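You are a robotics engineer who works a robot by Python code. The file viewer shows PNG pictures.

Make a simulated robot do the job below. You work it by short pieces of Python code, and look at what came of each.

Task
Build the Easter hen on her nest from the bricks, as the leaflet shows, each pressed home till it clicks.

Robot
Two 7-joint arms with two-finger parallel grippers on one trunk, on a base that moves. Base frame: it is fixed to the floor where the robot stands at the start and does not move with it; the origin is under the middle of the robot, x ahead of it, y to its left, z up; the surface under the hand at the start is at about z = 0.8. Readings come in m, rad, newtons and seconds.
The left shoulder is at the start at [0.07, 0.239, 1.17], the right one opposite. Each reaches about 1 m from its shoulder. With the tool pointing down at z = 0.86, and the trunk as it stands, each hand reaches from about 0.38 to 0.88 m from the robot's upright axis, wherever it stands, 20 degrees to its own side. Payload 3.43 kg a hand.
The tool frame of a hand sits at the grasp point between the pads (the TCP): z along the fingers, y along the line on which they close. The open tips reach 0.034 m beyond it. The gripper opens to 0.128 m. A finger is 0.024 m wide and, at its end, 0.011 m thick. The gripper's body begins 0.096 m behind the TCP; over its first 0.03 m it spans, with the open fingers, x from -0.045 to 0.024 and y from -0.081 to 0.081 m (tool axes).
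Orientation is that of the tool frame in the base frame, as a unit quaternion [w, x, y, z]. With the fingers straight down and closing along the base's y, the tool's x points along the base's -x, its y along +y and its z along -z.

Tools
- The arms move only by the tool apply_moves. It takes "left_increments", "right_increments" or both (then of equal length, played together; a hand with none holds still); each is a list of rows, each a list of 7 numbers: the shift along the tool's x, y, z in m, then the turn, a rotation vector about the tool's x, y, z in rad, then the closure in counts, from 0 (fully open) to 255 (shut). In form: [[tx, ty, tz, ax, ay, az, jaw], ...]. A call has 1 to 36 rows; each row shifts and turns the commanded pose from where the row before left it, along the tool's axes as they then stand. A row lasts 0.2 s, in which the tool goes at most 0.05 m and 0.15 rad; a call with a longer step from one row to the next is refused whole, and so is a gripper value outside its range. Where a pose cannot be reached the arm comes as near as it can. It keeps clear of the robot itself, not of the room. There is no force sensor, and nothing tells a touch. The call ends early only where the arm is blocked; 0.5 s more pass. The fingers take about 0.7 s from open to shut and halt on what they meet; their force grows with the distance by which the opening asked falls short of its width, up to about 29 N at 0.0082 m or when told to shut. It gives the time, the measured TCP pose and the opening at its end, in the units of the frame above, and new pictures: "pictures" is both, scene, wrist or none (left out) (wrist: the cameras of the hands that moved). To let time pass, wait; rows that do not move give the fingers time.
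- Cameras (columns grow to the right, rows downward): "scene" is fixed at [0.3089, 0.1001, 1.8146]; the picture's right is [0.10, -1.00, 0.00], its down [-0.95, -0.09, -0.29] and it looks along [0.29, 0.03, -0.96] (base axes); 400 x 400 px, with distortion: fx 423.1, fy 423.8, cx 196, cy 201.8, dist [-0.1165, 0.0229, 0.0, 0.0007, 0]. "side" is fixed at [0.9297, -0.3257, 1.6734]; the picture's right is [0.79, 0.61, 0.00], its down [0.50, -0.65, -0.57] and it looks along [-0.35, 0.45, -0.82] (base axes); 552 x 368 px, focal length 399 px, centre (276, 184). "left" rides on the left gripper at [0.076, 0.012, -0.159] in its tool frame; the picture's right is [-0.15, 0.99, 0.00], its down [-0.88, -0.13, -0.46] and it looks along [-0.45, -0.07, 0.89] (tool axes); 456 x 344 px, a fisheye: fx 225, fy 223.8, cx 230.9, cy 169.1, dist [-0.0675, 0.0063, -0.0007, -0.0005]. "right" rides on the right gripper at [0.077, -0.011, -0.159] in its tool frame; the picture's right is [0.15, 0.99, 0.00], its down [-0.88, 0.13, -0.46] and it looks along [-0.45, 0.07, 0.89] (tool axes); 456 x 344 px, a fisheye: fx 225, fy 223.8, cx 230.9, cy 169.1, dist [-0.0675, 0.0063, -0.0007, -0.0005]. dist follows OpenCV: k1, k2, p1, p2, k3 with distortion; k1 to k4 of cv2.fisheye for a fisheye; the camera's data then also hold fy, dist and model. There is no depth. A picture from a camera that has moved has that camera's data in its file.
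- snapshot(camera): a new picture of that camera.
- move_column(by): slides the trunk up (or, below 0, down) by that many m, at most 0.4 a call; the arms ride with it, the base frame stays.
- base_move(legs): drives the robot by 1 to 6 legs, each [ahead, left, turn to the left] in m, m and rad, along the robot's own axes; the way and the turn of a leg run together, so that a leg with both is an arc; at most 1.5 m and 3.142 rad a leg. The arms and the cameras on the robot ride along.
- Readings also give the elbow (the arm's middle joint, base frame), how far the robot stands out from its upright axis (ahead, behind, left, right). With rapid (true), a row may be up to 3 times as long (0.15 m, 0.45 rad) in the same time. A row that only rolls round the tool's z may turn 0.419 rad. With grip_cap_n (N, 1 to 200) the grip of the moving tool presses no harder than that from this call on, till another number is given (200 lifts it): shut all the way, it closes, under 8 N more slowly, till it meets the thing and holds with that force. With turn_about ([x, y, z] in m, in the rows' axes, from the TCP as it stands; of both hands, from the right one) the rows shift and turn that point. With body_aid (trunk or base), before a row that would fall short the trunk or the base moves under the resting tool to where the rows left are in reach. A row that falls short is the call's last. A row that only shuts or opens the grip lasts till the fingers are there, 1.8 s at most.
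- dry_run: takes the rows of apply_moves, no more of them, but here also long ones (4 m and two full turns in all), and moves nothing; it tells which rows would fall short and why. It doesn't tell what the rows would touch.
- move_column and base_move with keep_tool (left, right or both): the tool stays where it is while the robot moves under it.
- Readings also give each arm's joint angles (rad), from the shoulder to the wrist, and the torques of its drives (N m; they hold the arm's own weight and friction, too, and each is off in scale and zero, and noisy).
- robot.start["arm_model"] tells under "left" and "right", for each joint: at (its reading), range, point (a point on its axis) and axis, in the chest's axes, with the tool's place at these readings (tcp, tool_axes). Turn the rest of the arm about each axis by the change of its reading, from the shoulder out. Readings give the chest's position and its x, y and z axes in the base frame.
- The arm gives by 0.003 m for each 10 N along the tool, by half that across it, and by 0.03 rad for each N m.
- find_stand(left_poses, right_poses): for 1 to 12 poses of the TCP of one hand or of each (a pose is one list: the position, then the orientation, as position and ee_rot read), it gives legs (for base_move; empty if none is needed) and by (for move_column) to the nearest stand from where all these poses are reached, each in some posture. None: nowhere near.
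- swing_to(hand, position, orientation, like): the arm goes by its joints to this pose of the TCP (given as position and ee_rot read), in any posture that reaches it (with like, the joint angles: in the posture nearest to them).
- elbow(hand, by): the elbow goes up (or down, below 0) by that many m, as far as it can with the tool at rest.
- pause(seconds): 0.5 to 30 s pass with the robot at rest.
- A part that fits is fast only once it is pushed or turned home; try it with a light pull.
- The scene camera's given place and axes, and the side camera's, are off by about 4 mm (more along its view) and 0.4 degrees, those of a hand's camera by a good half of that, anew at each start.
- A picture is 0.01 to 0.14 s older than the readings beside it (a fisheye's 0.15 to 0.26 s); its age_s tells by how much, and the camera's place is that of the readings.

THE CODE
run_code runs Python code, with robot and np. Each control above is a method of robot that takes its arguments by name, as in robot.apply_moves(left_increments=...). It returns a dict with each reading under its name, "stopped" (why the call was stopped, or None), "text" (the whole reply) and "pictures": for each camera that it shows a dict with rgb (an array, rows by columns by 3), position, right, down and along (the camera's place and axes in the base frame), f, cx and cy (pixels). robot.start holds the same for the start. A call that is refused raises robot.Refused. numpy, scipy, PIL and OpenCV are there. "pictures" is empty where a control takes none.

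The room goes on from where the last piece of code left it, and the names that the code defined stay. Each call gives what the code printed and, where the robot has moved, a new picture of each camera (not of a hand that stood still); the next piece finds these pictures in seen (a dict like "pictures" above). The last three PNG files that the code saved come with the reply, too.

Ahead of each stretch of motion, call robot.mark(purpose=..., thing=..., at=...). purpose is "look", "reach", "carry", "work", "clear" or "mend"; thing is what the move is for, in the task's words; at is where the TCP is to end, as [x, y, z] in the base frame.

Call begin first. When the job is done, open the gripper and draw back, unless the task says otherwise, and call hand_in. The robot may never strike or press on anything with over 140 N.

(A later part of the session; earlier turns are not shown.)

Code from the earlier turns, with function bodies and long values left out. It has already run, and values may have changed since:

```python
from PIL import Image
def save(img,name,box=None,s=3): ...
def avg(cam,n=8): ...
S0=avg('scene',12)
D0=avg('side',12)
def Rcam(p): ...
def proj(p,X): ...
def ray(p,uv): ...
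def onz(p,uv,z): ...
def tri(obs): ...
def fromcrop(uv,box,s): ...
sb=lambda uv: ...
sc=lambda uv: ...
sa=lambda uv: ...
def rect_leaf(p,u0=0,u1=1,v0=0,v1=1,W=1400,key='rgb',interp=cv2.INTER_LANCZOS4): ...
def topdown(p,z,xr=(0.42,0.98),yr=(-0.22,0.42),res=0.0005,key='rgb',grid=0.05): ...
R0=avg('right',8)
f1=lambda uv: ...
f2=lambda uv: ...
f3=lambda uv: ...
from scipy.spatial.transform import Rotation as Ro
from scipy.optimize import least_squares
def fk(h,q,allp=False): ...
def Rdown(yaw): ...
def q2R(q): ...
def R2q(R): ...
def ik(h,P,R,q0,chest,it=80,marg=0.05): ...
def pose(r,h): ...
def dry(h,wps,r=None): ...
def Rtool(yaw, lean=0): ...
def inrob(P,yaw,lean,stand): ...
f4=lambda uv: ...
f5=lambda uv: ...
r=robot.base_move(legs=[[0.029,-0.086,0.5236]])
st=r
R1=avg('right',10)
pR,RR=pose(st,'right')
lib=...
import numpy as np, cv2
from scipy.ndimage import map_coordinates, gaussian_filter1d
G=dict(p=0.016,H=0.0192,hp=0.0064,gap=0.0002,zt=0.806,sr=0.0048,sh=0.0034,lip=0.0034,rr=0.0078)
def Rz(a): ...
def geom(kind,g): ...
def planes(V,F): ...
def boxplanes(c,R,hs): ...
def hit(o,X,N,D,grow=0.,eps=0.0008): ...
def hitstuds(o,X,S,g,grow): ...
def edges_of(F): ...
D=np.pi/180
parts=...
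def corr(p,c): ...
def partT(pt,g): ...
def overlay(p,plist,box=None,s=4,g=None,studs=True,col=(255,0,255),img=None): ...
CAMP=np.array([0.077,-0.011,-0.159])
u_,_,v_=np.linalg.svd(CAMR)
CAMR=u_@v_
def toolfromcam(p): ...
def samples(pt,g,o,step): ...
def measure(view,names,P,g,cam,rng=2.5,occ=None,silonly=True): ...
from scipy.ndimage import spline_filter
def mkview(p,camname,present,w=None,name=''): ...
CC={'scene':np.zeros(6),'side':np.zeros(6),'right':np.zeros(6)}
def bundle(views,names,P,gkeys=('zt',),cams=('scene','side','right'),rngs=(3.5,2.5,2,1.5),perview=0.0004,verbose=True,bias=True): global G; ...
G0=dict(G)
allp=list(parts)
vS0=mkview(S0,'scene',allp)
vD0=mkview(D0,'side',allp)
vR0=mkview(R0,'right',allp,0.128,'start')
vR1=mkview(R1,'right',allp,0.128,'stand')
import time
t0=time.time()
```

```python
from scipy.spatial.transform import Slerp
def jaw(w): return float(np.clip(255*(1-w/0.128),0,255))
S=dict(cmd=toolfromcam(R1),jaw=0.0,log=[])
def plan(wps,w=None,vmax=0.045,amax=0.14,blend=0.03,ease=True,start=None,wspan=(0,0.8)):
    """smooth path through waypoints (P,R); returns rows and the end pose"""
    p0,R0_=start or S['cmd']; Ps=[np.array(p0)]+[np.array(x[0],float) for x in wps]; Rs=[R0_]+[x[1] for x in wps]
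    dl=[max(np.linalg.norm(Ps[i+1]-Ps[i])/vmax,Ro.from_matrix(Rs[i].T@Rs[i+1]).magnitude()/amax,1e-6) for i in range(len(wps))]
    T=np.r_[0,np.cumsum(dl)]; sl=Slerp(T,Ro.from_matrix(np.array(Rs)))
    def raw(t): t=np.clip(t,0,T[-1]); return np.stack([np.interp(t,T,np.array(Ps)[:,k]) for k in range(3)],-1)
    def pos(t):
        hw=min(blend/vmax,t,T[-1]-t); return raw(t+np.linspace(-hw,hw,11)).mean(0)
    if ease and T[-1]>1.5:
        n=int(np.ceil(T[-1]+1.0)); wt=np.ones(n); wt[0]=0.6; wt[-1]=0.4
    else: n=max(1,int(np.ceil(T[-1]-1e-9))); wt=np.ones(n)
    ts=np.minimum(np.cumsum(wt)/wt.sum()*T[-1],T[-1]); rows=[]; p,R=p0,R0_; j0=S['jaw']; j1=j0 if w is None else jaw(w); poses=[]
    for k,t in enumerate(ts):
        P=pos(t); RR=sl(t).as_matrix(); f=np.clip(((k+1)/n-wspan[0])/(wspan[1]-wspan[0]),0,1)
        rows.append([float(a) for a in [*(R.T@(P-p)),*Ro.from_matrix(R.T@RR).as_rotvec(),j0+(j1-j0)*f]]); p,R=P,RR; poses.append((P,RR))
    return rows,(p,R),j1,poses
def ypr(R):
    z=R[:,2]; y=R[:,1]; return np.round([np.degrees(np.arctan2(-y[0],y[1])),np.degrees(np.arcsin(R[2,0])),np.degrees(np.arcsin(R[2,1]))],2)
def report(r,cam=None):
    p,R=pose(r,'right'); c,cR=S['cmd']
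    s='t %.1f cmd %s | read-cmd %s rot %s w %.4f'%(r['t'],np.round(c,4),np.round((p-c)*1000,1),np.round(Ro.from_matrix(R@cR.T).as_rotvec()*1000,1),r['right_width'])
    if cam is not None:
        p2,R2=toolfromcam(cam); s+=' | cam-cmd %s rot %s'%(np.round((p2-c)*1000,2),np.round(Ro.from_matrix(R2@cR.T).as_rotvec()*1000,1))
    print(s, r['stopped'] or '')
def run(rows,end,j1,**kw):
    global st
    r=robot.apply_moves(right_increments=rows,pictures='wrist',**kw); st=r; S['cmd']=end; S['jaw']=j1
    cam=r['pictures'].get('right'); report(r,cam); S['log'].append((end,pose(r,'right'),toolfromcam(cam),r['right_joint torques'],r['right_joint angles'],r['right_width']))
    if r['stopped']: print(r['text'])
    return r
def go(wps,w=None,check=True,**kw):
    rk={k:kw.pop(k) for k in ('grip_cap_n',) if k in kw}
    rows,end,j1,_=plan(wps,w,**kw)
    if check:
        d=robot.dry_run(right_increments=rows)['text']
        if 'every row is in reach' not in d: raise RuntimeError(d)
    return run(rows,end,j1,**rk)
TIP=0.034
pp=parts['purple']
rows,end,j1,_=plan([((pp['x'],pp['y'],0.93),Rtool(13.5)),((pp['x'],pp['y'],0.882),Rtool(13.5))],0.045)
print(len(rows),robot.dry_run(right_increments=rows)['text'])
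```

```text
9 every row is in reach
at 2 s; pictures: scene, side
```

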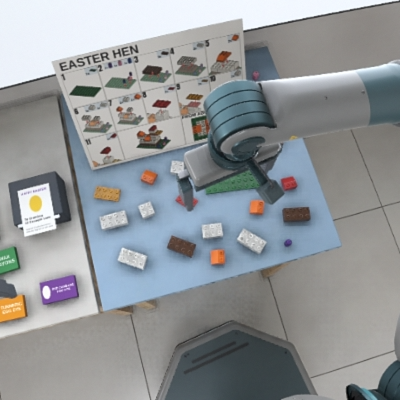

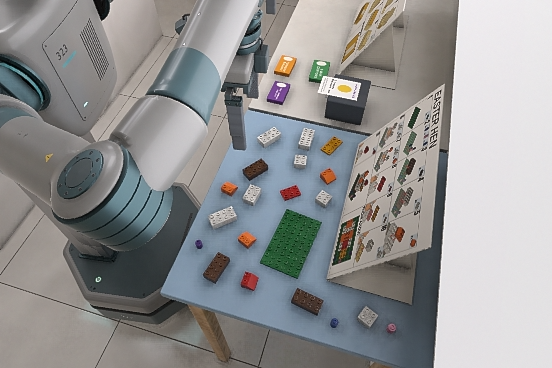

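```python
robot.mark(purpose='reach',thing='purple egg (round brick)',at=[pp['x'],pp['y'],0.843])
r=run(rows,end,j1); print(r['text'])
def look(name,present,n=8):
    p=avg('right',n); v=mkview(p,'right',present,st['right_width'],name); v['cmd']=S['cmd']; v['read']=pose(st,'right'); return v
def camof(v): return corr(v,CC[v['cam']]+v.get('pv',np.zeros(6)))
v2=look('hover purple',allp); report(st,v2)
Image.fromarray(overlay(camof(v2),parts.values(),(0,0,456,260),3,studs=False)).save('a.png')
```

```text
t 5.0 cmd [ 0.5268 -0.1022  0.882 ] | read-cmd [ 0.  -0.9 -0.7] rot [-2.  -0.2  0.9] w 0.0452 | cam-cmd [ 0.95 -2.17 -0.43] rot [-2.1 -1.8 -0.2] 
t: 5.0
left_position: [0.2988, 0.4885, 1.1042]
left_ee_rot: [-0.002, -0.256, 0.967, -0.001]
left_width: 0.1279
left_joint angles: [-0.431, 2.297, 0.49, 2.004, 2.154, -1.267, 0.677]
left_joint torques: [16.8, 12.09, 7.78, -3.93, -0.02, 0.13, -0.45]
left_elbow: [-0.0297, 0.5134, 1.4212]
right_position: [0.5268, -0.1031, 0.8813]
right_ee_rot: [0.0, -0.118, 0.993, -0.001]
right_width: 0.0452
right_joint angles: [1.539, 1.021, -1.714, 2.452, -1.716, 1.477, -1.421]
right_joint torques: [16.38, 2.67, 7.34, 2.82, 0.21, 0.39, -0.09]
right_elbow: [0.6195, -0.4272, 1.155]
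right joints allow a turn about the tool's z of: [4.363, -1.571]
trunk travel left (down, up): [-0.65, 0.29]
robot x, y, heading: [0.0498, -0.0727, 0.516]
stands out: [0.551, 0.299, 0.638, 0.66]
chest position: [0.0518, -0.0735, 1.1675]
chest axes: [[0.8692, 0.4944, -0.0031], [-0.4944, 0.8692, -0.0001], [0.0027, 0.0016, 1.0]]
t 5.0 cmd [ 0.5268 -0.1022  0.882 ] | read-cmd [ 0.  -0.9 -0.7] rot [-2.  -0.2  0.9] w 0.0452 | cam-cmd [ 0.95 -2.17 -0.43] rot [-2.1 -1.8 -0.2]
at 5 s; pictures: scene, right, side, a.png
```

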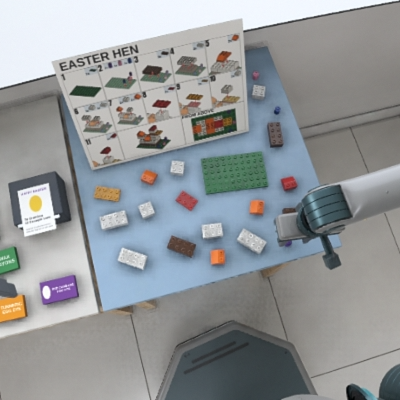

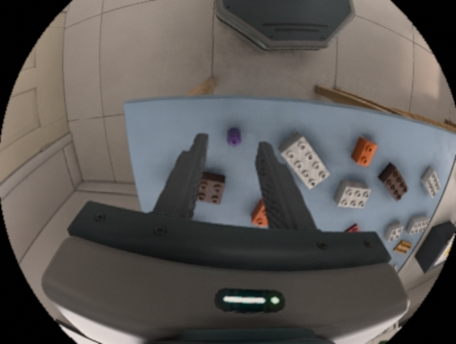

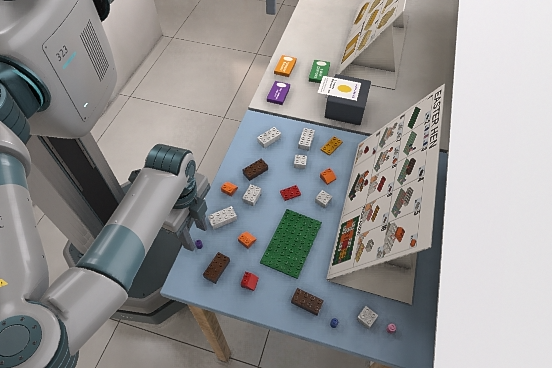

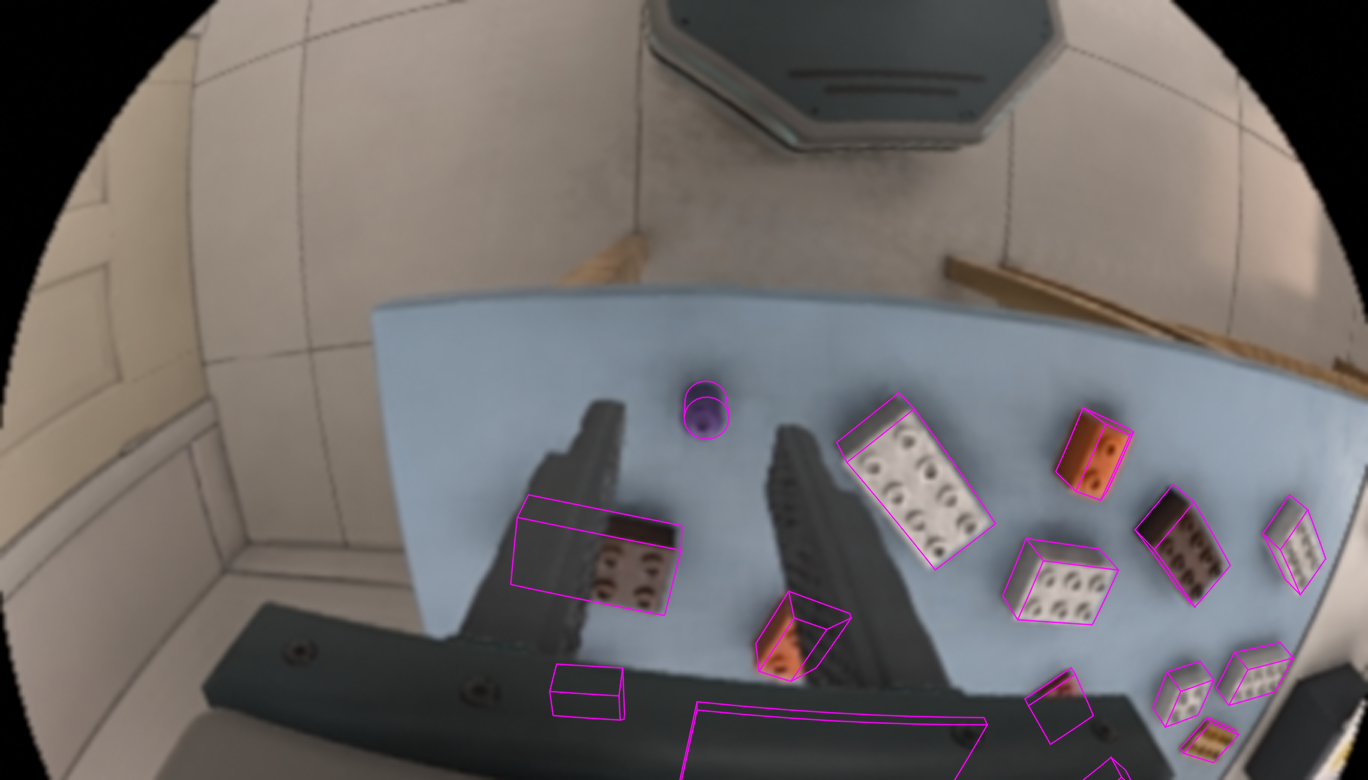

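```python
G.update(p=0.016,H=0.0192,hp=0.0064,rr=0.0078)
S2=avg('scene',6); vS2=mkview(S2,'scene',allp); vS2['skip']={'brB','purple'}
v2['grow']=0.004
VIEWS=[vS2,vD0,vR0,vR1,v2]
M=bundle(VIEWS,allp,parts,gkeys=('zt',),rngs=(2.5,1.5))
print(parts['purple'],parts['plate'])
def fingers(v,box,s=8,im=None):
    p=corr(v,CC['right']); tp,tR=v['tool']; w=v['w']/2; x0,y0,x1,y1=box
    if im is None: im=cv2.resize(v['rgb'][y0:y1,x0:x1],None,fx=s,fy=s,interpolation=cv2.INTER_CUBIC)
    def line(X,c=(0,255,0)):
        q=(proj(p,np.array(X)@tR.T+tp)-[x0,y0]+.5)*s-.5
        cv2.polylines(im,[np.round(q*16).astype(np.int32)],False,c,1,cv2.LINE_AA,4)
    for sg in (-1,1):
        for a,b in [((.012,w,.034),(-.012,w,.034)),((.012,w,.034),(.012,w+.011,.034)),((.012,w,.034),(.012,w,-.06)),((-.012,w,.034),(-.012,w,-.06)),((.012,w+.011,.034),(.012,w+.011,0))]:
            line(np.linspace(a,b,8)*[1,sg,1])
    return im
Image.fromarray(fingers(v2,(160,110,320,230))).save('a.png')
Image.fromarray(fingers(vR1,(100,110,360,230),5)).save('b.png')
```

```text
fit [(837, 0.17), (963, 0.12), (619, 0.2), (710, 0.16), (392, 0.2)] bias {'scene': np.float64(-0.06323590788238052), 'side': np.float64(-0.09142879145979574), 'right': np.float64(-0.0815249923664236)}
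{'zt': (np.float64(800.76), np.float64(2.6))}
scene [ 0.47  0.68  1.17 -2.85  0.69 -6.68] +- [2.73 2.63 2.59 2.43 2.66 2.61]
side [-0.92 -0.55 -1.75 -2.38  1.82 -4.93] +- [2.6  2.36 2.51 1.75 2.28 2.61]
right [-1.72  0.42 -0.15 -2.04 -0.94 -1.57] +- [1.29 1.59 2.38 1.66 1.79 2.36]
 pv start [-0.24  0.05 -0.14 -0.19 -0.34  0.57]
 pv stand [-0.23  0.03  0.22  0.03 -0.42 -0.51]
 pv hover purple [ 0.42 -0.07 -0.08  0.08  0.72 -0.12]
{'kind': ('round', 1, 1), 'x': np.float64(0.527995843767513), 'y': np.float64(-0.10253731102425372), 'yaw': np.float64(0.0702432215448733)} {'kind': ('plate', 10, 6), 'x': np.float64(0.697462138692715), 'y': np.float64(0.04018588734210521), 'yaw': np.float64(-1.3342755437268246)}
at 5 s; pictures: a.png, b.png
```

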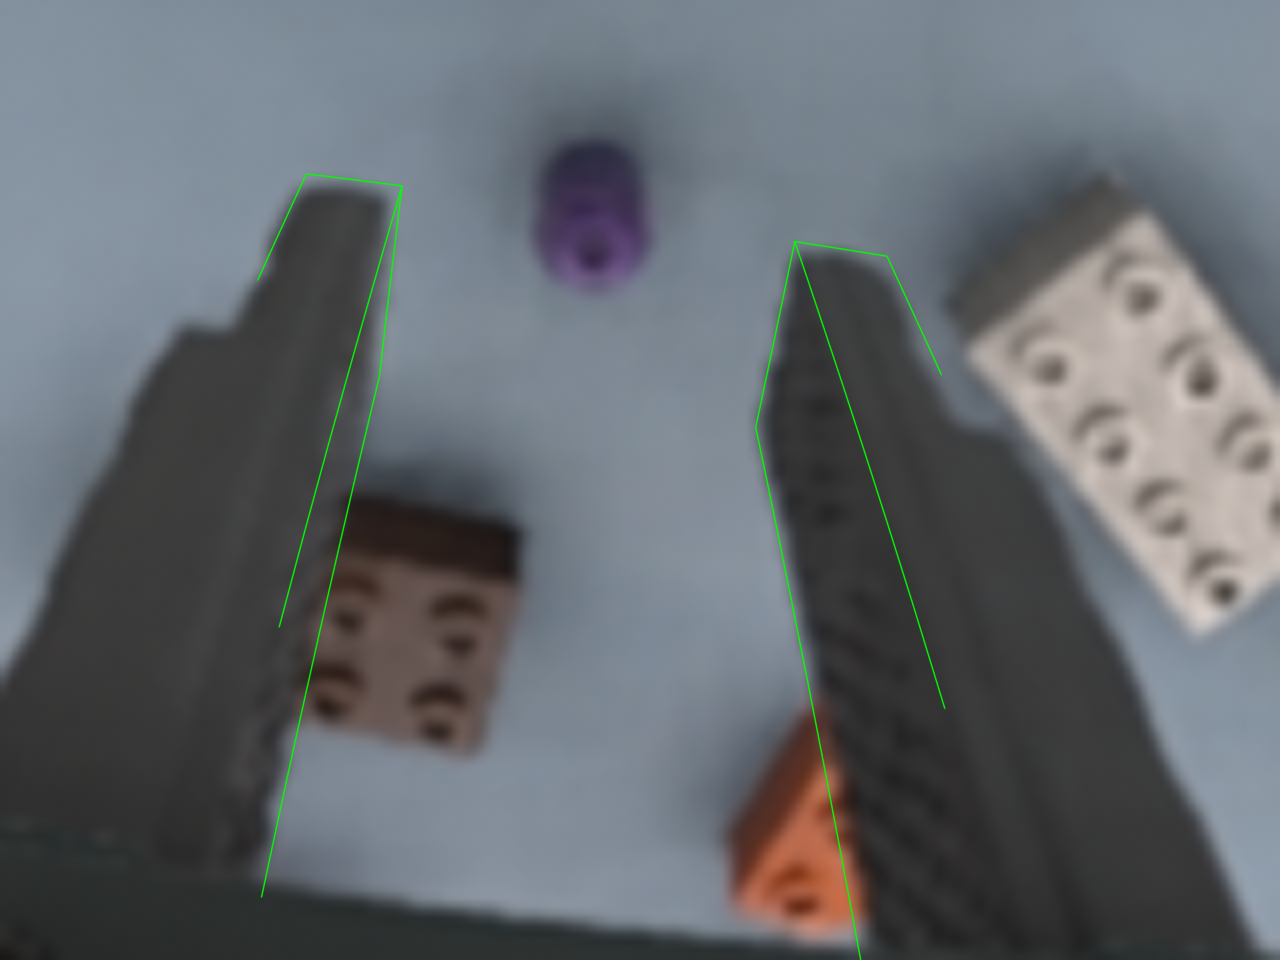

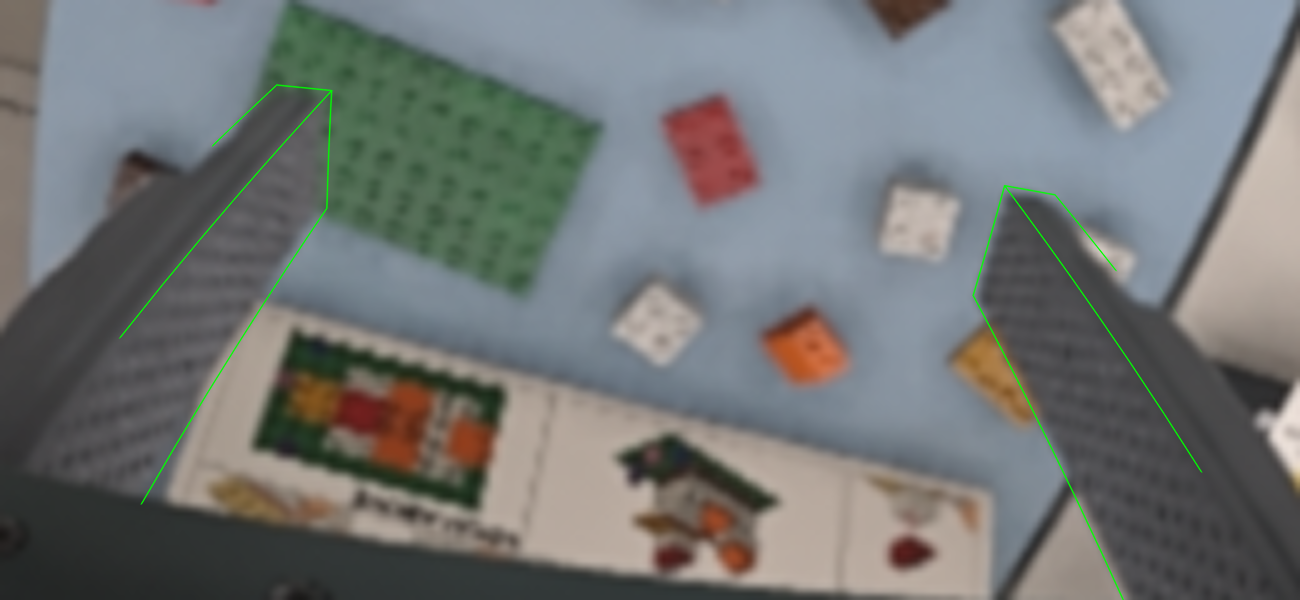

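```python
def anchor(v): S['cmd']=v['tool']
anchor(v2)
tgt=np.array([parts['purple']['x'],parts['purple']['y'],G['zt']+0.008+TIP])
r=go([(tgt,Rtool(13.5))],w=0.032,vmax=0.03)
v3=look('at purple',allp); v3['grow']=0.004
def shut(w=0.0,**kw):
    return run([[0,0,0,0,0,0,jaw(w)]],S['cmd'],jaw(w),**kw)
r=shut()
v4=look('grip purple',allp); report(st,v4)
Image.fromarray(fingers(v3,(170,110,300,210),8,overlay(camof(v3),[parts['purple']],(170,110,300,210),8))).save('a.png')
Image.fromarray(fingers(v4,(170,110,300,210),8,overlay(camof(v4),[parts['purple']],(170,110,300,210),8))).save('b.png')
```

```text
t 5.9 cmd [ 0.528  -0.1025  0.8428] | read-cmd [-0.3  1.9  1. ] rot [-2.  -0.2  0.9] w 0.0322 | cam-cmd [0.49 1.41 0.62] rot [-3.8  0.1  0. ] 
t 6.6 cmd [ 0.528  -0.1025  0.8428] | read-cmd [-0.6  1.5 -0.4] rot [-4.2  1.5  0.9] w 0.0145 | cam-cmd [0.8  0.01 0.64] rot [-3.4 -0.   0.6] 
t 6.6 cmd [ 0.528  -0.1025  0.8428] | read-cmd [-0.6  1.5 -0.4] rot [-4.2  1.5  0.9] w 0.0145 | cam-cmd [0.8  0.01 0.64] rot [-3.4 -0.   0.6]
at 7 s; pictures: scene, right, side, a.png, b.png
```

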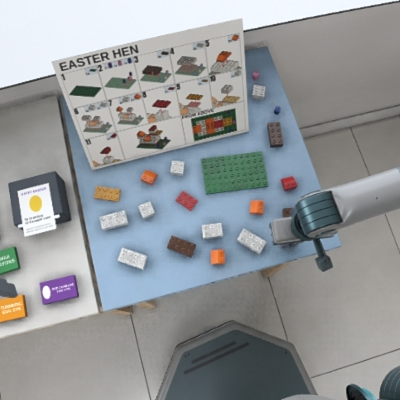

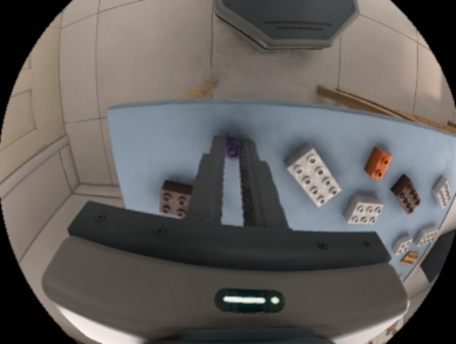

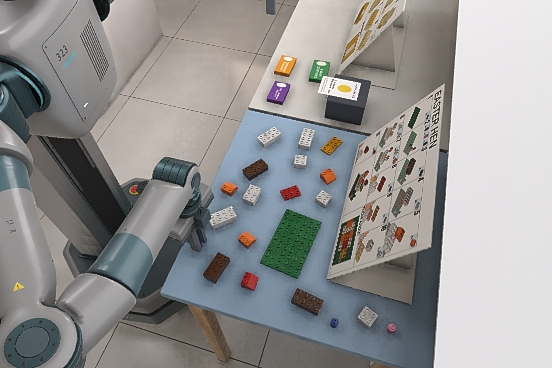

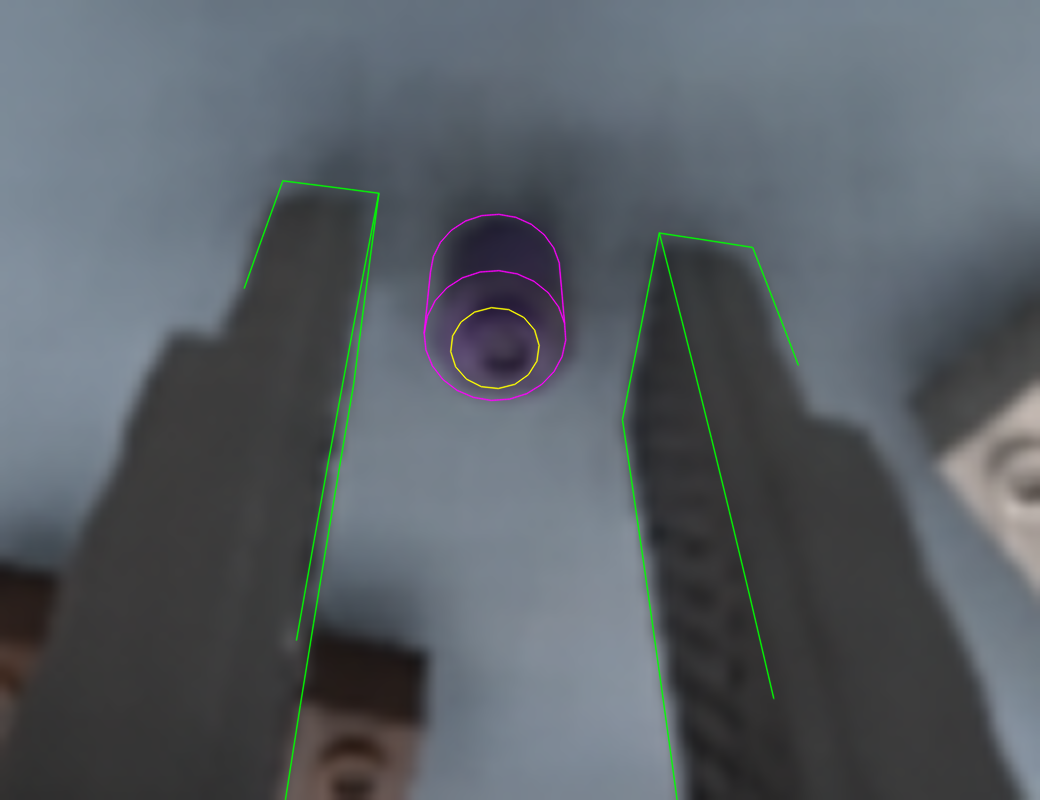

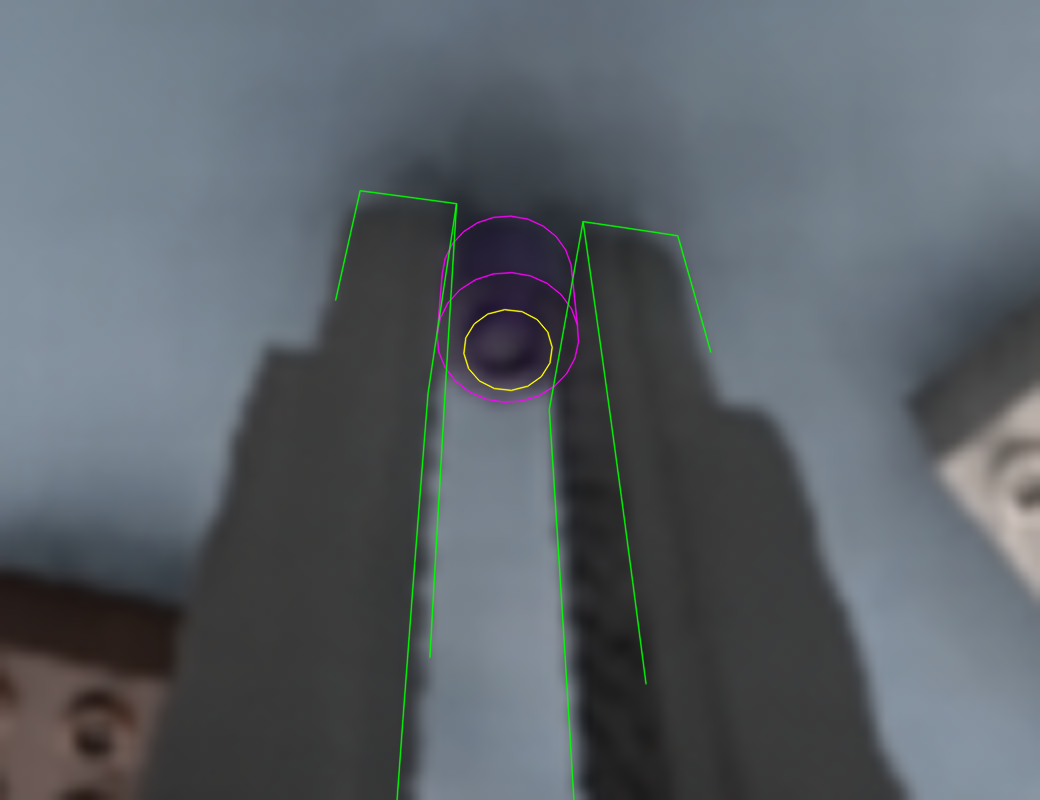

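```python
def meanpose(L):
    return np.mean([x[0] for x in L],0), Ro.from_matrix(np.array([x[1] for x in L])).mean().as_matrix()
def setnominal(v,T):
    v['tool']=T; v['position']=T[0]+T[1]@CAMP; v['right'],v['down'],v['along']=CAMR@T[1].T; v['pv']=np.zeros(6)
def mount():
    c=CC['right']; return CAMP+CAMR.T@c[:3], Ro.from_rotvec(c[3:]).as_matrix().T@CAMR
def vtool(v):
    p=camof(v); mp,mR=mount(); R=Rcam(p).T@mR; return p['position']-R@mp,R
def mul(A,B): return A[0]+A[1]@B[0],A[1]@B[1]
def inv(A): return -A[1].T@A[0],A[1].T
def diff(A,B): return np.round((A[0]-B[0])*1000,2),np.round(Ro.from_matrix(A[1]@B[1].T).as_rotvec()*1000,1)
end1=S['log'][0][0]; ch3=mul(end1,mul(inv(v2['tool']),S['cmd']))
vR0['read']=pose(robot.start,'right'); vR1['read']=(np.array([0.5489,0.0759,1.1318]),q2R([0.0,-0.257,0.967,-0.001]))
vR1['chain']=toolfromcam(R1); v2['chain']=end1; v3['chain']=ch3; v4['chain']=ch3; S['cmd']=ch3
for v in (vR0,vR1,v2,v3,v4):
    v['camtool']=v['tool']; setnominal(v,meanpose([v['tool'],v['read']]))
v4['grow']=0.004; v4['skip']={'purple'}; v3['skip']={'purple'}
VIEWS=[vS2,vD0,vR0,vR1,v2,v3,v4]
M=bundle(VIEWS,allp,parts,gkeys=('zt',),rngs=(2.5,1.5),perview=0.0006)
for v in (vR1,v2,v3,v4): print(v['name'],'vis-chain',*diff(vtool(v),v['chain']),' read-vis',*diff(v['read'],vtool(v)),' cam-vis',*diff(v['camtool'],vtool(v)))
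print(parts['purple'], vtool(v4)[0])
Image.fromarray(overlay(camof(v3),[parts['purple']],(205,120,265,180),14,img=np.clip(v3['f32']*2,0,255).astype(np.uint8))).save('a.png')
```

```text
fit [(836, 0.16), (963, 0.12), (632, 0.19), (709, 0.15), (393, 0.2), (330, 0.19), (344, 0.18)] bias {'scene': np.float64(-0.06828538007815882), 'side': np.float64(-0.09952514263513051), 'right': np.float64(-0.09389944776184136)}
{'zt': (np.float64(801.15), np.float64(2.57))}
scene [ 0.17  0.99  1.12 -3.54  0.09 -6.15] +- [2.77 2.68 2.64 2.45 2.68 2.71]
side [-1.88 -1.49 -0.22 -1.94  2.26 -4.65] +- [2.63 2.39 2.52 1.75 2.33 2.66]
right [-1.35 -0.05 -0.64 -1.95  1.15  0.35] +- [1.49 1.67 2.44 1.65 1.77 2.46]
 pv start [-0.11 -0.   -0.12 -0.17  0.03 -0.17]
 pv stand [-0.38  0.08  0.12  0.09 -0.88 -0.75]
 pv hover purple [ 0.33  0.01  0.38  0.08  0.34 -0.37]
 pv at purple [-0.48 -0.15 -0.57  0.05  0.2   0.58]
 pv grip purple [ 0.57  0.06  0.17 -0.2   0.41  0.75]
stand vis-chain [ 0.41  0.01 -0.58] [-1.  -1.   1.1]  read-vis [-0.44  0.72 -0.42] [0.9 0.3 0.6]  cam-vis [-0.41 -0.01  0.58] [ 1.   1.  -1.1]
hover purple vis-chain [ 0.52 -1.1  -0.91] [-2.  -0.9  0.8]  read-vis [-0.47  0.22  0.21] [-0.   0.7  0.1]  cam-vis [ 0.43 -1.07  0.48] [-0.2 -0.9 -1.1]
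at purple vis-chain [ 0.91 -1.14  0.83] [-4.6 -1.7 -0.2]  read-vis [-0.18  0.83 -0.23] [ 0.5 -0.4  0.9]  cam-vis [ 0.6   0.3  -0.64] [-1.3 -0.  -0. ]
grip purple vis-chain [ 1.03 -0.83 -0.4 ] [-5.2 -1.   0.1]  read-vis [-0.61  0.11 -0.39] [-1.1  0.7  0.6]  cam-vis [ 0.79 -1.42  0.61] [-0.3 -0.8  0.3]
{'kind': ('round', 1, 1), 'x': np.float64(0.5266892163447207), 'y': np.float64(-0.1014584571657574), 'yaw': np.float64(0.03711291690141669)} [ 0.52800515 -0.10111038  0.84279348]
at 7 s; pictures: a.png
```

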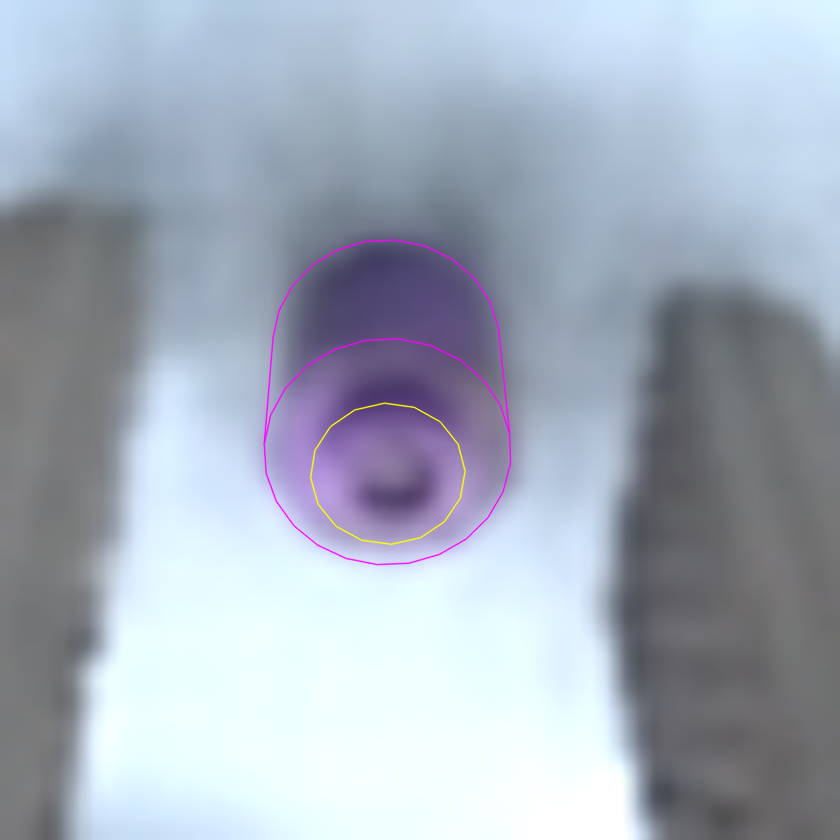

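```python
def seatT(i,j,lev,rot=0,P=None):
    """pose of a part's bottom centre at stud coordinates (i,j), lev = height over the plate's top"""
    t,R=partT((P or parts)['plate'],G)
    return t+R@[(i-4.5)*G['p'],(j-2.5)*G['p'],G['hp']+lev], R@Rz(rot*D)
def up(T,dz): return T[0]+[0,0,dz],T[1]
T4=vtool(v4); pu=partT(parts['purple'],G)
hp_=T4[1].T@(pu[0]-T4[0]); print(hp_); hp_[1]=0
Rt=Rtool(13.5); HELD=(hp_,Rt.T@seatT(8,5,0)[1])
goal=mul(seatT(8,5,0),inv(HELD)); print(goal[0],ypr(goal[1]))
S['cmd']=(T4[0],Ro.from_matrix(np.array([T4[1],S['cmd'][1]])).mean().as_matrix())
robot.mark(purpose='carry',thing='purple egg (round brick)',at=[float(a) for a in goal[0]])
r=go([up(S['cmd'],0.06),up(goal,0.055),up(goal,0.010)])
rest=[n for n in allp if n!='purple']
v5=look('over stud purple',rest); v5['grow']=0.004; v5['camtool']=v5['tool']; setnominal(v5,meanpose([v5['tool'],v5['read']]))
VIEWS.append(v5)
M=bundle(VIEWS,allp,parts,gkeys=('zt',),rngs=(2.5,1.5),perview=0.0006)
print('vis-cmd',*diff(vtool(v5),S['cmd']))
Image.fromarray(overlay(camof(v5),[parts['plate']],(160,40,400,220),5)).save('a.png')
```

```text
[1.29782751e-03 8.65680038e-05 4.16456499e-02]
[ 0.74925679 -0.00374246  0.84919542] [13.5  0.   0. ]
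t 9.0 cmd [ 0.7493 -0.0037  0.8592] | read-cmd [-2.3  0.   0.4] rot [-2.  -0.2  0.9] w 0.0145 | cam-cmd [-0.37 -0.95 -0.42] rot [-2.1 -0.4 -0.4] 
fit [(841, 0.18), (964, 0.11), (629, 0.21), (710, 0.17), (391, 0.19), (331, 0.2), (345, 0.19), (633, 0.2)] bias {'scene': np.float64(-0.05901178267517758), 'side': np.float64(-0.08644191531258436), 'right': np.float64(-0.0979157237816767)}
{'zt': (np.float64(800.59), np.float64(2.51))}
scene [-0.34  1.33  0.18 -2.98  0.31 -5.73] +- [2.73 2.65 2.6  2.39 2.57 2.11]
side [-1.52 -0.84 -1.41 -1.54  2.46 -4.08] +- [2.49 2.3  2.37 1.65 2.18 2.08]
right [-1.45 -0.02 -0.35 -2.27  1.42  0.24] +- [1.48 1.65 2.42 1.43 1.34 1.91]
 pv start [-0.17 -0.04 -0.28 -0.14  0.11  0.01]
 pv stand [-0.37  0.11 -0.06 -0.03 -0.98 -0.49]
 pv hover purple [ 0.34 -0.06  0.47  0.2   0.24 -0.28]
 pv at purple [-0.47 -0.24 -0.49  0.15  0.11  0.67]
 pv grip purple [ 0.6  -0.01  0.31 -0.1   0.34  0.83]
 pv over stud purple [-0.02  0.23  0.04 -0.26  0.3  -0.72]
vis-cmd [-1.08 -0.33  0.08] [-2.  -0.6  1. ]
at 9 s; pictures: scene, right, side, a.png
```

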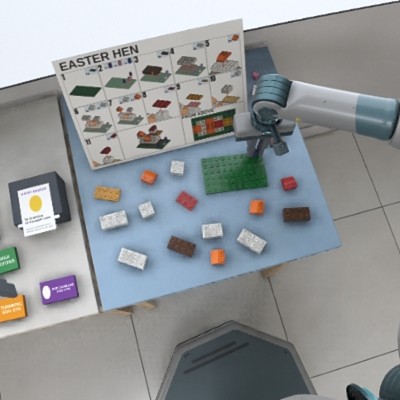

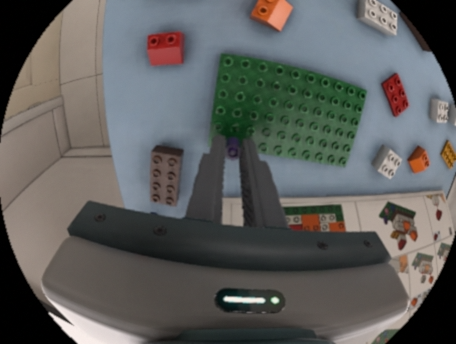

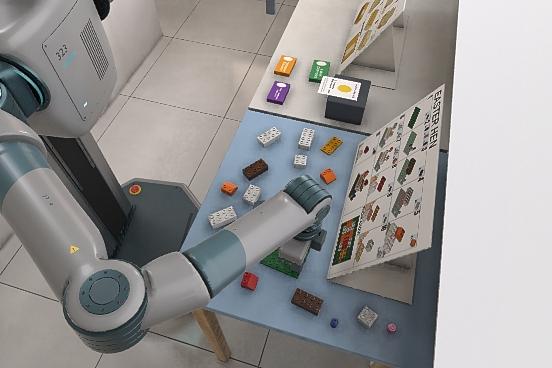

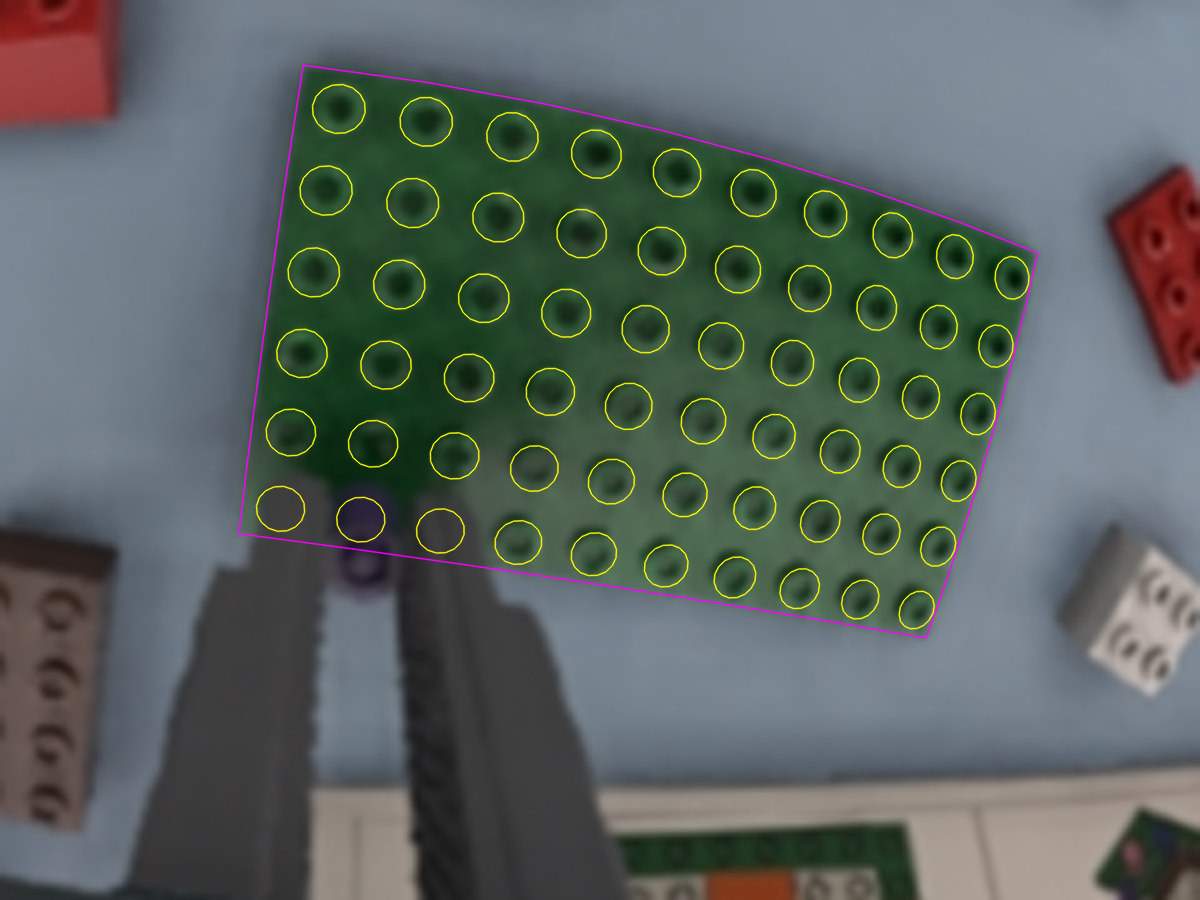

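```python
def gam(v,g=0.6,k=1.0): return np.clip(255*(v['f32']*k/255)**g,0,255).astype(np.uint8)
T5=vtool(v5); hT=mul(T5,HELD)
print('held - seat',*diff(hT,seatT(8,5,0)))
a=overlay(camof(v5),[dict(kind=('round',1,1),T=hT)],(210,125,256,171),12,img=gam(v5,0.5,1.5))
b=overlay(camof(v4),[dict(kind=('round',1,1),T=mul(vtool(v4),HELD))],(210,125,256,171),12,img=gam(v4,0.5,1.5))
c=overlay(camof(v5),[],(210,125,256,171),12,img=gam(v5,0.5,1.5))
Image.fromarray(np.hstack([a,b,c])).save('a.png')
Image.fromarray(rect_leaf(camof(v5),0,1,0.3,1)).save('b.png')
```

```text
held - seat [-1.74 -0.58 10.64] [-2.  -0.6  0.9]
at 9 s; pictures: a.png, b.png
```

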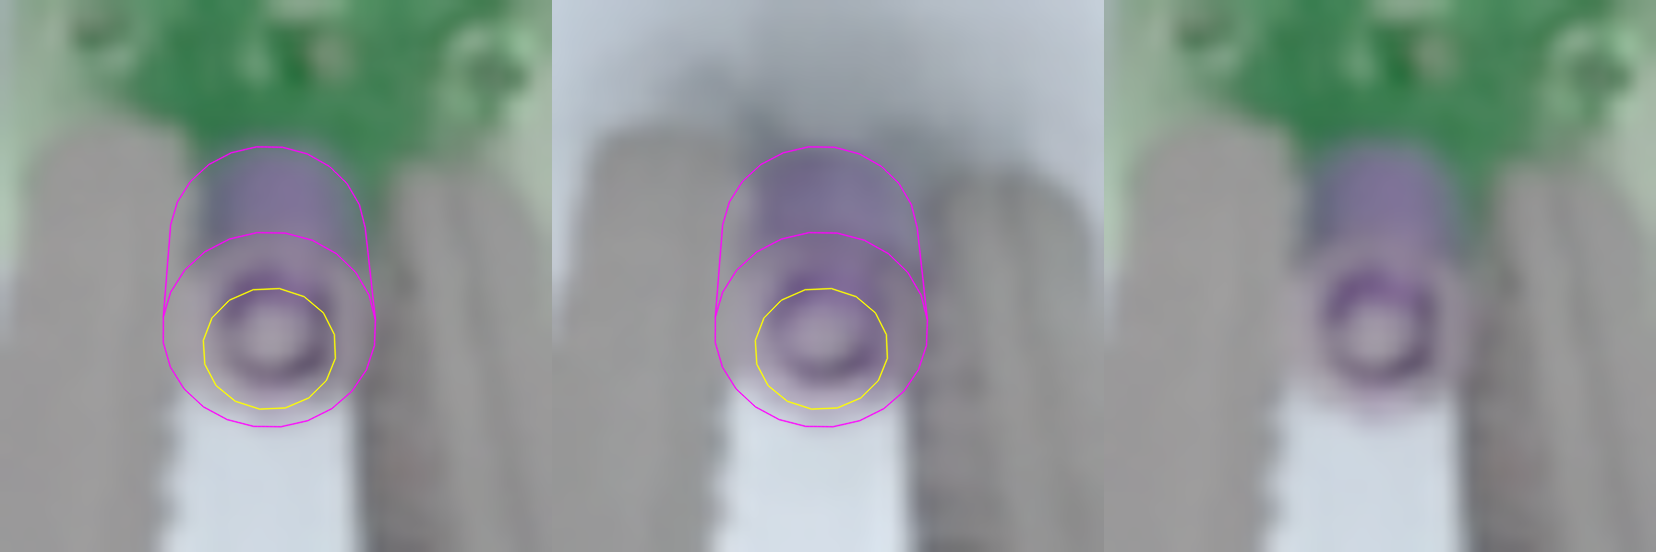

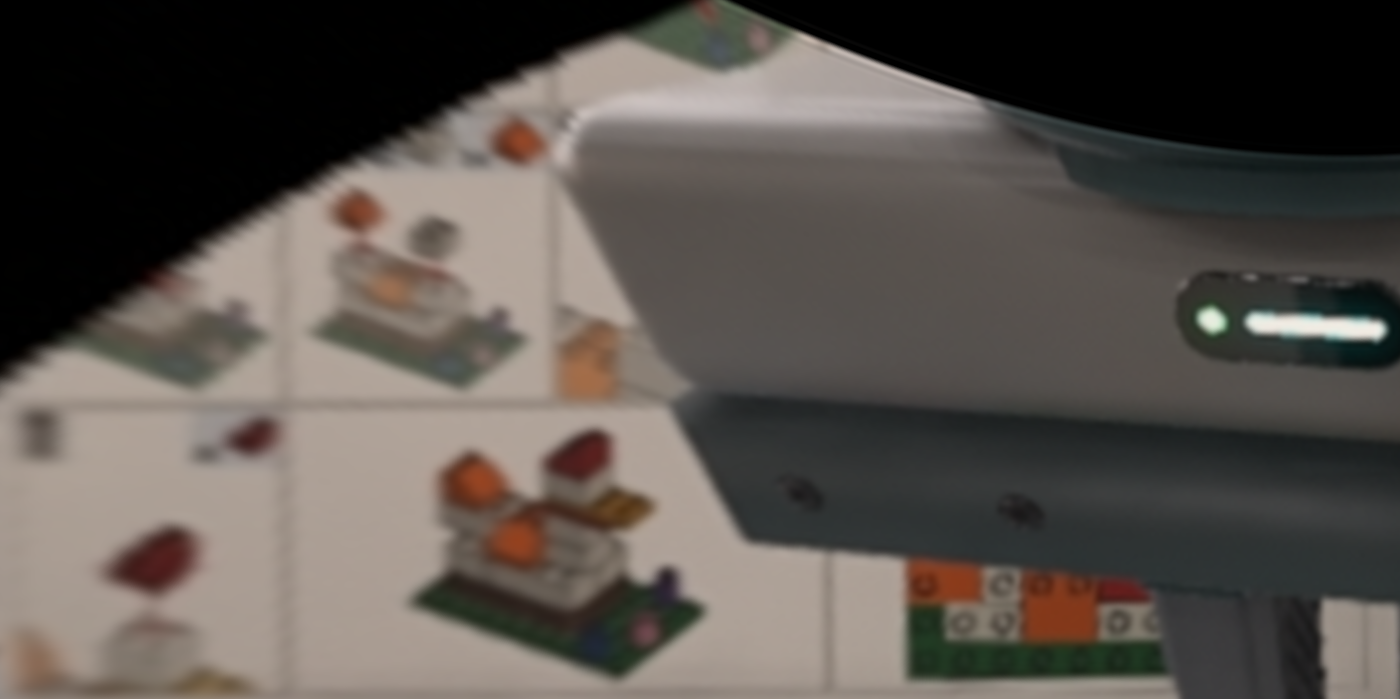

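```python
def look(name,present=None,n=8):
    p=avg('right',n); v=mkview(p,'right',present if present is not None else PRESENT,st['right_width'],name); v['cmd']=S['cmd']; v['read']=pose(st,'right'); v['grow']=0.004
    v['camtool']=v['tool']; setnominal(v,meanpose([v['tool'],v['read']])); return v
BIAS=-0.09
def locate(v,free=('plate',),rngs=(3,2,1.5),P=None,sdpos=0.0006,sdrot=0.0012,sdfree=0.003,skip=(),quiet=False,commit=True):
    """fit this view's pose to the map; parts in free may have moved; parts with 'on' ride on the plate"""
    P=P or parts; names=[n for n in P if n in v['present'] and n not in skip]
    x=np.r_[v['pv'],np.ravel([[P[n]['x'],P[n]['y'],P[n]['yaw']] for n in free])]; xf=x[6:].copy()
    def mk(x):
        PP=dict(P)
        for k,n in enumerate(free): PP[n]=dict(P[n],x=x[6+3*k],y=x[7+3*k],yaw=x[8+3*k])
        for n in P:
            if 'on' in P[n]: PP[n]=dict(P[n],T=seatT(*P[n]['on'],P=PP))
        return PP
    for rng in rngs:
        m=measure(v,names,mk(x),G,corr(v,CC[v['cam']]+x[:6]),rng); d={}
        for e in m: d.setdefault(e[0],[]).append(e[1:])
        d={k:np.array(e) for k,e in d.items()}; A=np.concatenate(list(d.values())); Vs={n:geom(P[n]['kind'],G)[0] for n in d}
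        def fun(x,det=False):
            PP=mk(x); X=[]
            for n,a in d.items():
                t,R=partT(PP[n],G); W=Vs[n]@R.T+t; X.append(W[a[:,0].astype(int)]*(1-a[:,2:3])+W[a[:,1].astype(int)]*a[:,2:3])
            r=((proj(corr(v,CC[v['cam']]+x[:6]),np.concatenate(X))-A[:,3:5])*A[:,5:7]).sum(1)+BIAS
            if det:
                i=0;o={}
                for n,a in d.items(): o[n]=(len(a),round(float(np.median(np.abs(r[i:i+len(a)]))),2)); i+=len(a)
                return o
            r=r*A[:,7]/0.3
            return np.r_[np.sign(r)*np.sqrt(np.log1p(r*r))*0.5,x[:3]/sdpos,x[3:6]/sdrot,(x[6:]-xf)/np.tile([sdfree,sdfree,sdfree*20],len(free))]
        s=least_squares(fun,x,x_scale=1e-3,max_nfev=15); x=s.x
    v['pv']=x[:6]; PP=mk(x)
    if not quiet:
        print(v['name'],'pv',np.round(x[:6]*1000,1),'moved',{n:np.round((x[6+3*k:9+3*k]-xf[3*k:3*k+3])*[1000,1000,1/D],2) for k,n in enumerate(free)},{k:e for k,e in fun(x,True).items() if k in free or e[1]>0.45})
    if commit:
        for n in P: P[n].update(PP[n])
    return PP
PRESENT=set(rest)
HELD=(HELD[0]+[0.0005,0,0],HELD[1])
def servo(v,seat,dz,rot=True):
    """commanded pose that brings the held part dz over its seat, from what view v shows"""
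    T=vtool(v); goal=mul(up(seat,dz),inv(HELD))
    if not rot: goal=(seat[0]+[0,0,dz]-T[1]@HELD[0],T[1])
    return mul(v['cmd'],mul(inv(T),goal))
def where(v,seat,tag=''):
    h=mul(vtool(v),HELD); e=seat[1].T@(h[0]-seat[0]); r=Ro.from_matrix(seat[1].T@h[1]).as_rotvec()
    print(tag,'held-seat (part axes) mm',np.round(e*1000,2),'deg',np.round(r/D,2),'| vis-cmd',diff(vtool(v),v['cmd'])[0]); return e,r
locate(v5); where(v5,seatT(8,5,0))
r=go([servo(v5,seatT(8,5,0),0.005,rot=False)])
v6=look('5mm'); locate(v6); where(v6,seatT(8,5,0))
```

```text
over stud purple pv [-0.1  0.3  0.1 -0.3  0.3 -0.7] moved {'plate': array([ 0.12, -0.01,  0.02])} {'plate': (206, 0.13), 'w23': (29, 0.75), 'w22B': (21, 0.57)}
 held-seat (part axes) mm [ 0.15 -2.41 10.64] deg [ 0.01 -0.12  0.02] | vis-cmd [-1.02 -0.33  0.08]
t 9.7 cmd [ 0.7516 -0.003   0.8536] | read-cmd [-2.4  0.7 -0.2] rot [-4.2  1.5  0.9] w 0.0145 | cam-cmd [-1.87 -0.92 -0.94] rot [-4.   2.3  1.7] 
5mm pv [-0.5  0.3 -0.9 -0.3  0.1  0.5] moved {'plate': array([ 0.01, -0.05, -0.02])} {'plate': (207, 0.15), 'w23': (26, 0.84), 'w22B': (21, 0.89)}
 held-seat (part axes) mm [-0.   -1.14  5.31] deg [-0.15 -0.18  0.03] | vis-cmd [-2.02 -0.59  0.39]
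at 10 s; pictures: scene, right, side
```

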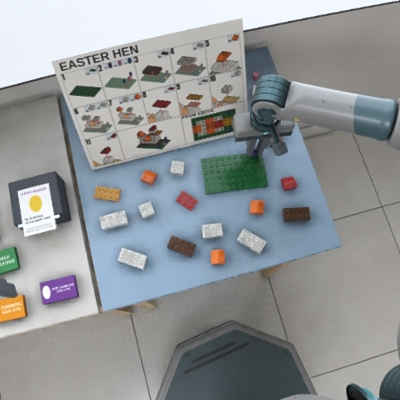

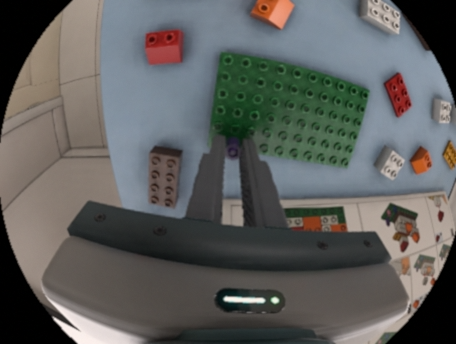

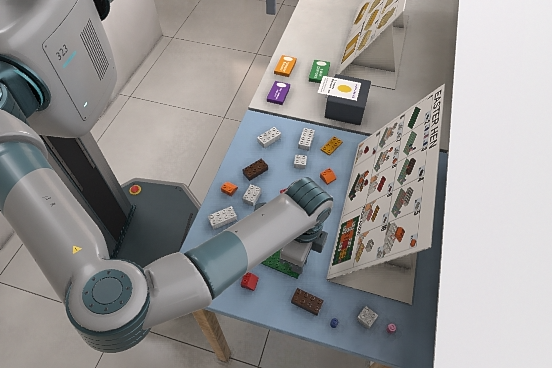

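```python
seat=seatT(8,5,0)
robot.mark(purpose='work',thing='press the purple egg home',at=[float(a) for a in mul(seat,inv(HELD))[0]])
r=go([servo(v6,seat,0.004,rot=False),servo(v6,seat,0.001,rot=False)],vmax=0.003,blend=0,ease=False)
v7=look('1mm'); locate(v7); where(v7,seatT(8,5,0)); print(r['right_joint torques'],S['log'][-2][3])
def zoom(vs,box=(210,125,256,171),s=10,kind=None):
    return np.hstack([overlay(camof(v),[dict(kind=kind,T=mul(vtool(v),HELD))] if kind else [],box,s,img=gam(v,0.55,1.3),studs=False) for v in vs])
Image.fromarray(zoom([v5,v6,v7])).save('a.png')
```

```text
t 10.5 cmd [ 0.7527 -0.0027  0.8492] | read-cmd [-2.3  0.3  0.4] rot [-4.2  1.5  0.9] w 0.0145 | cam-cmd [-0.76  0.1   2.19] rot [-2.6  1.2  0.1] 
1mm pv [-0.9  0.3 -0.9 -0.3 -0.3  0.1] moved {'plate': array([ 1.07, -0.1 ,  0.4 ])} {'plate': (207, 0.14), 'w23': (28, 0.88), 'w22B': (14, 0.77)}
 held-seat (part axes) mm [ 0.24 -0.61  2.87] deg [-0.1  -0.18 -0.41] | vis-cmd [-1.21 -0.73  2.25]
[22.54, 1.84, 8.03, 1.22, 0.2, 0.1, -0.13] [24.45, 2.13, 9.55, 2.29, 0.12, 0.27, -0.11]
at 10 s; pictures: scene, side, a.png
```

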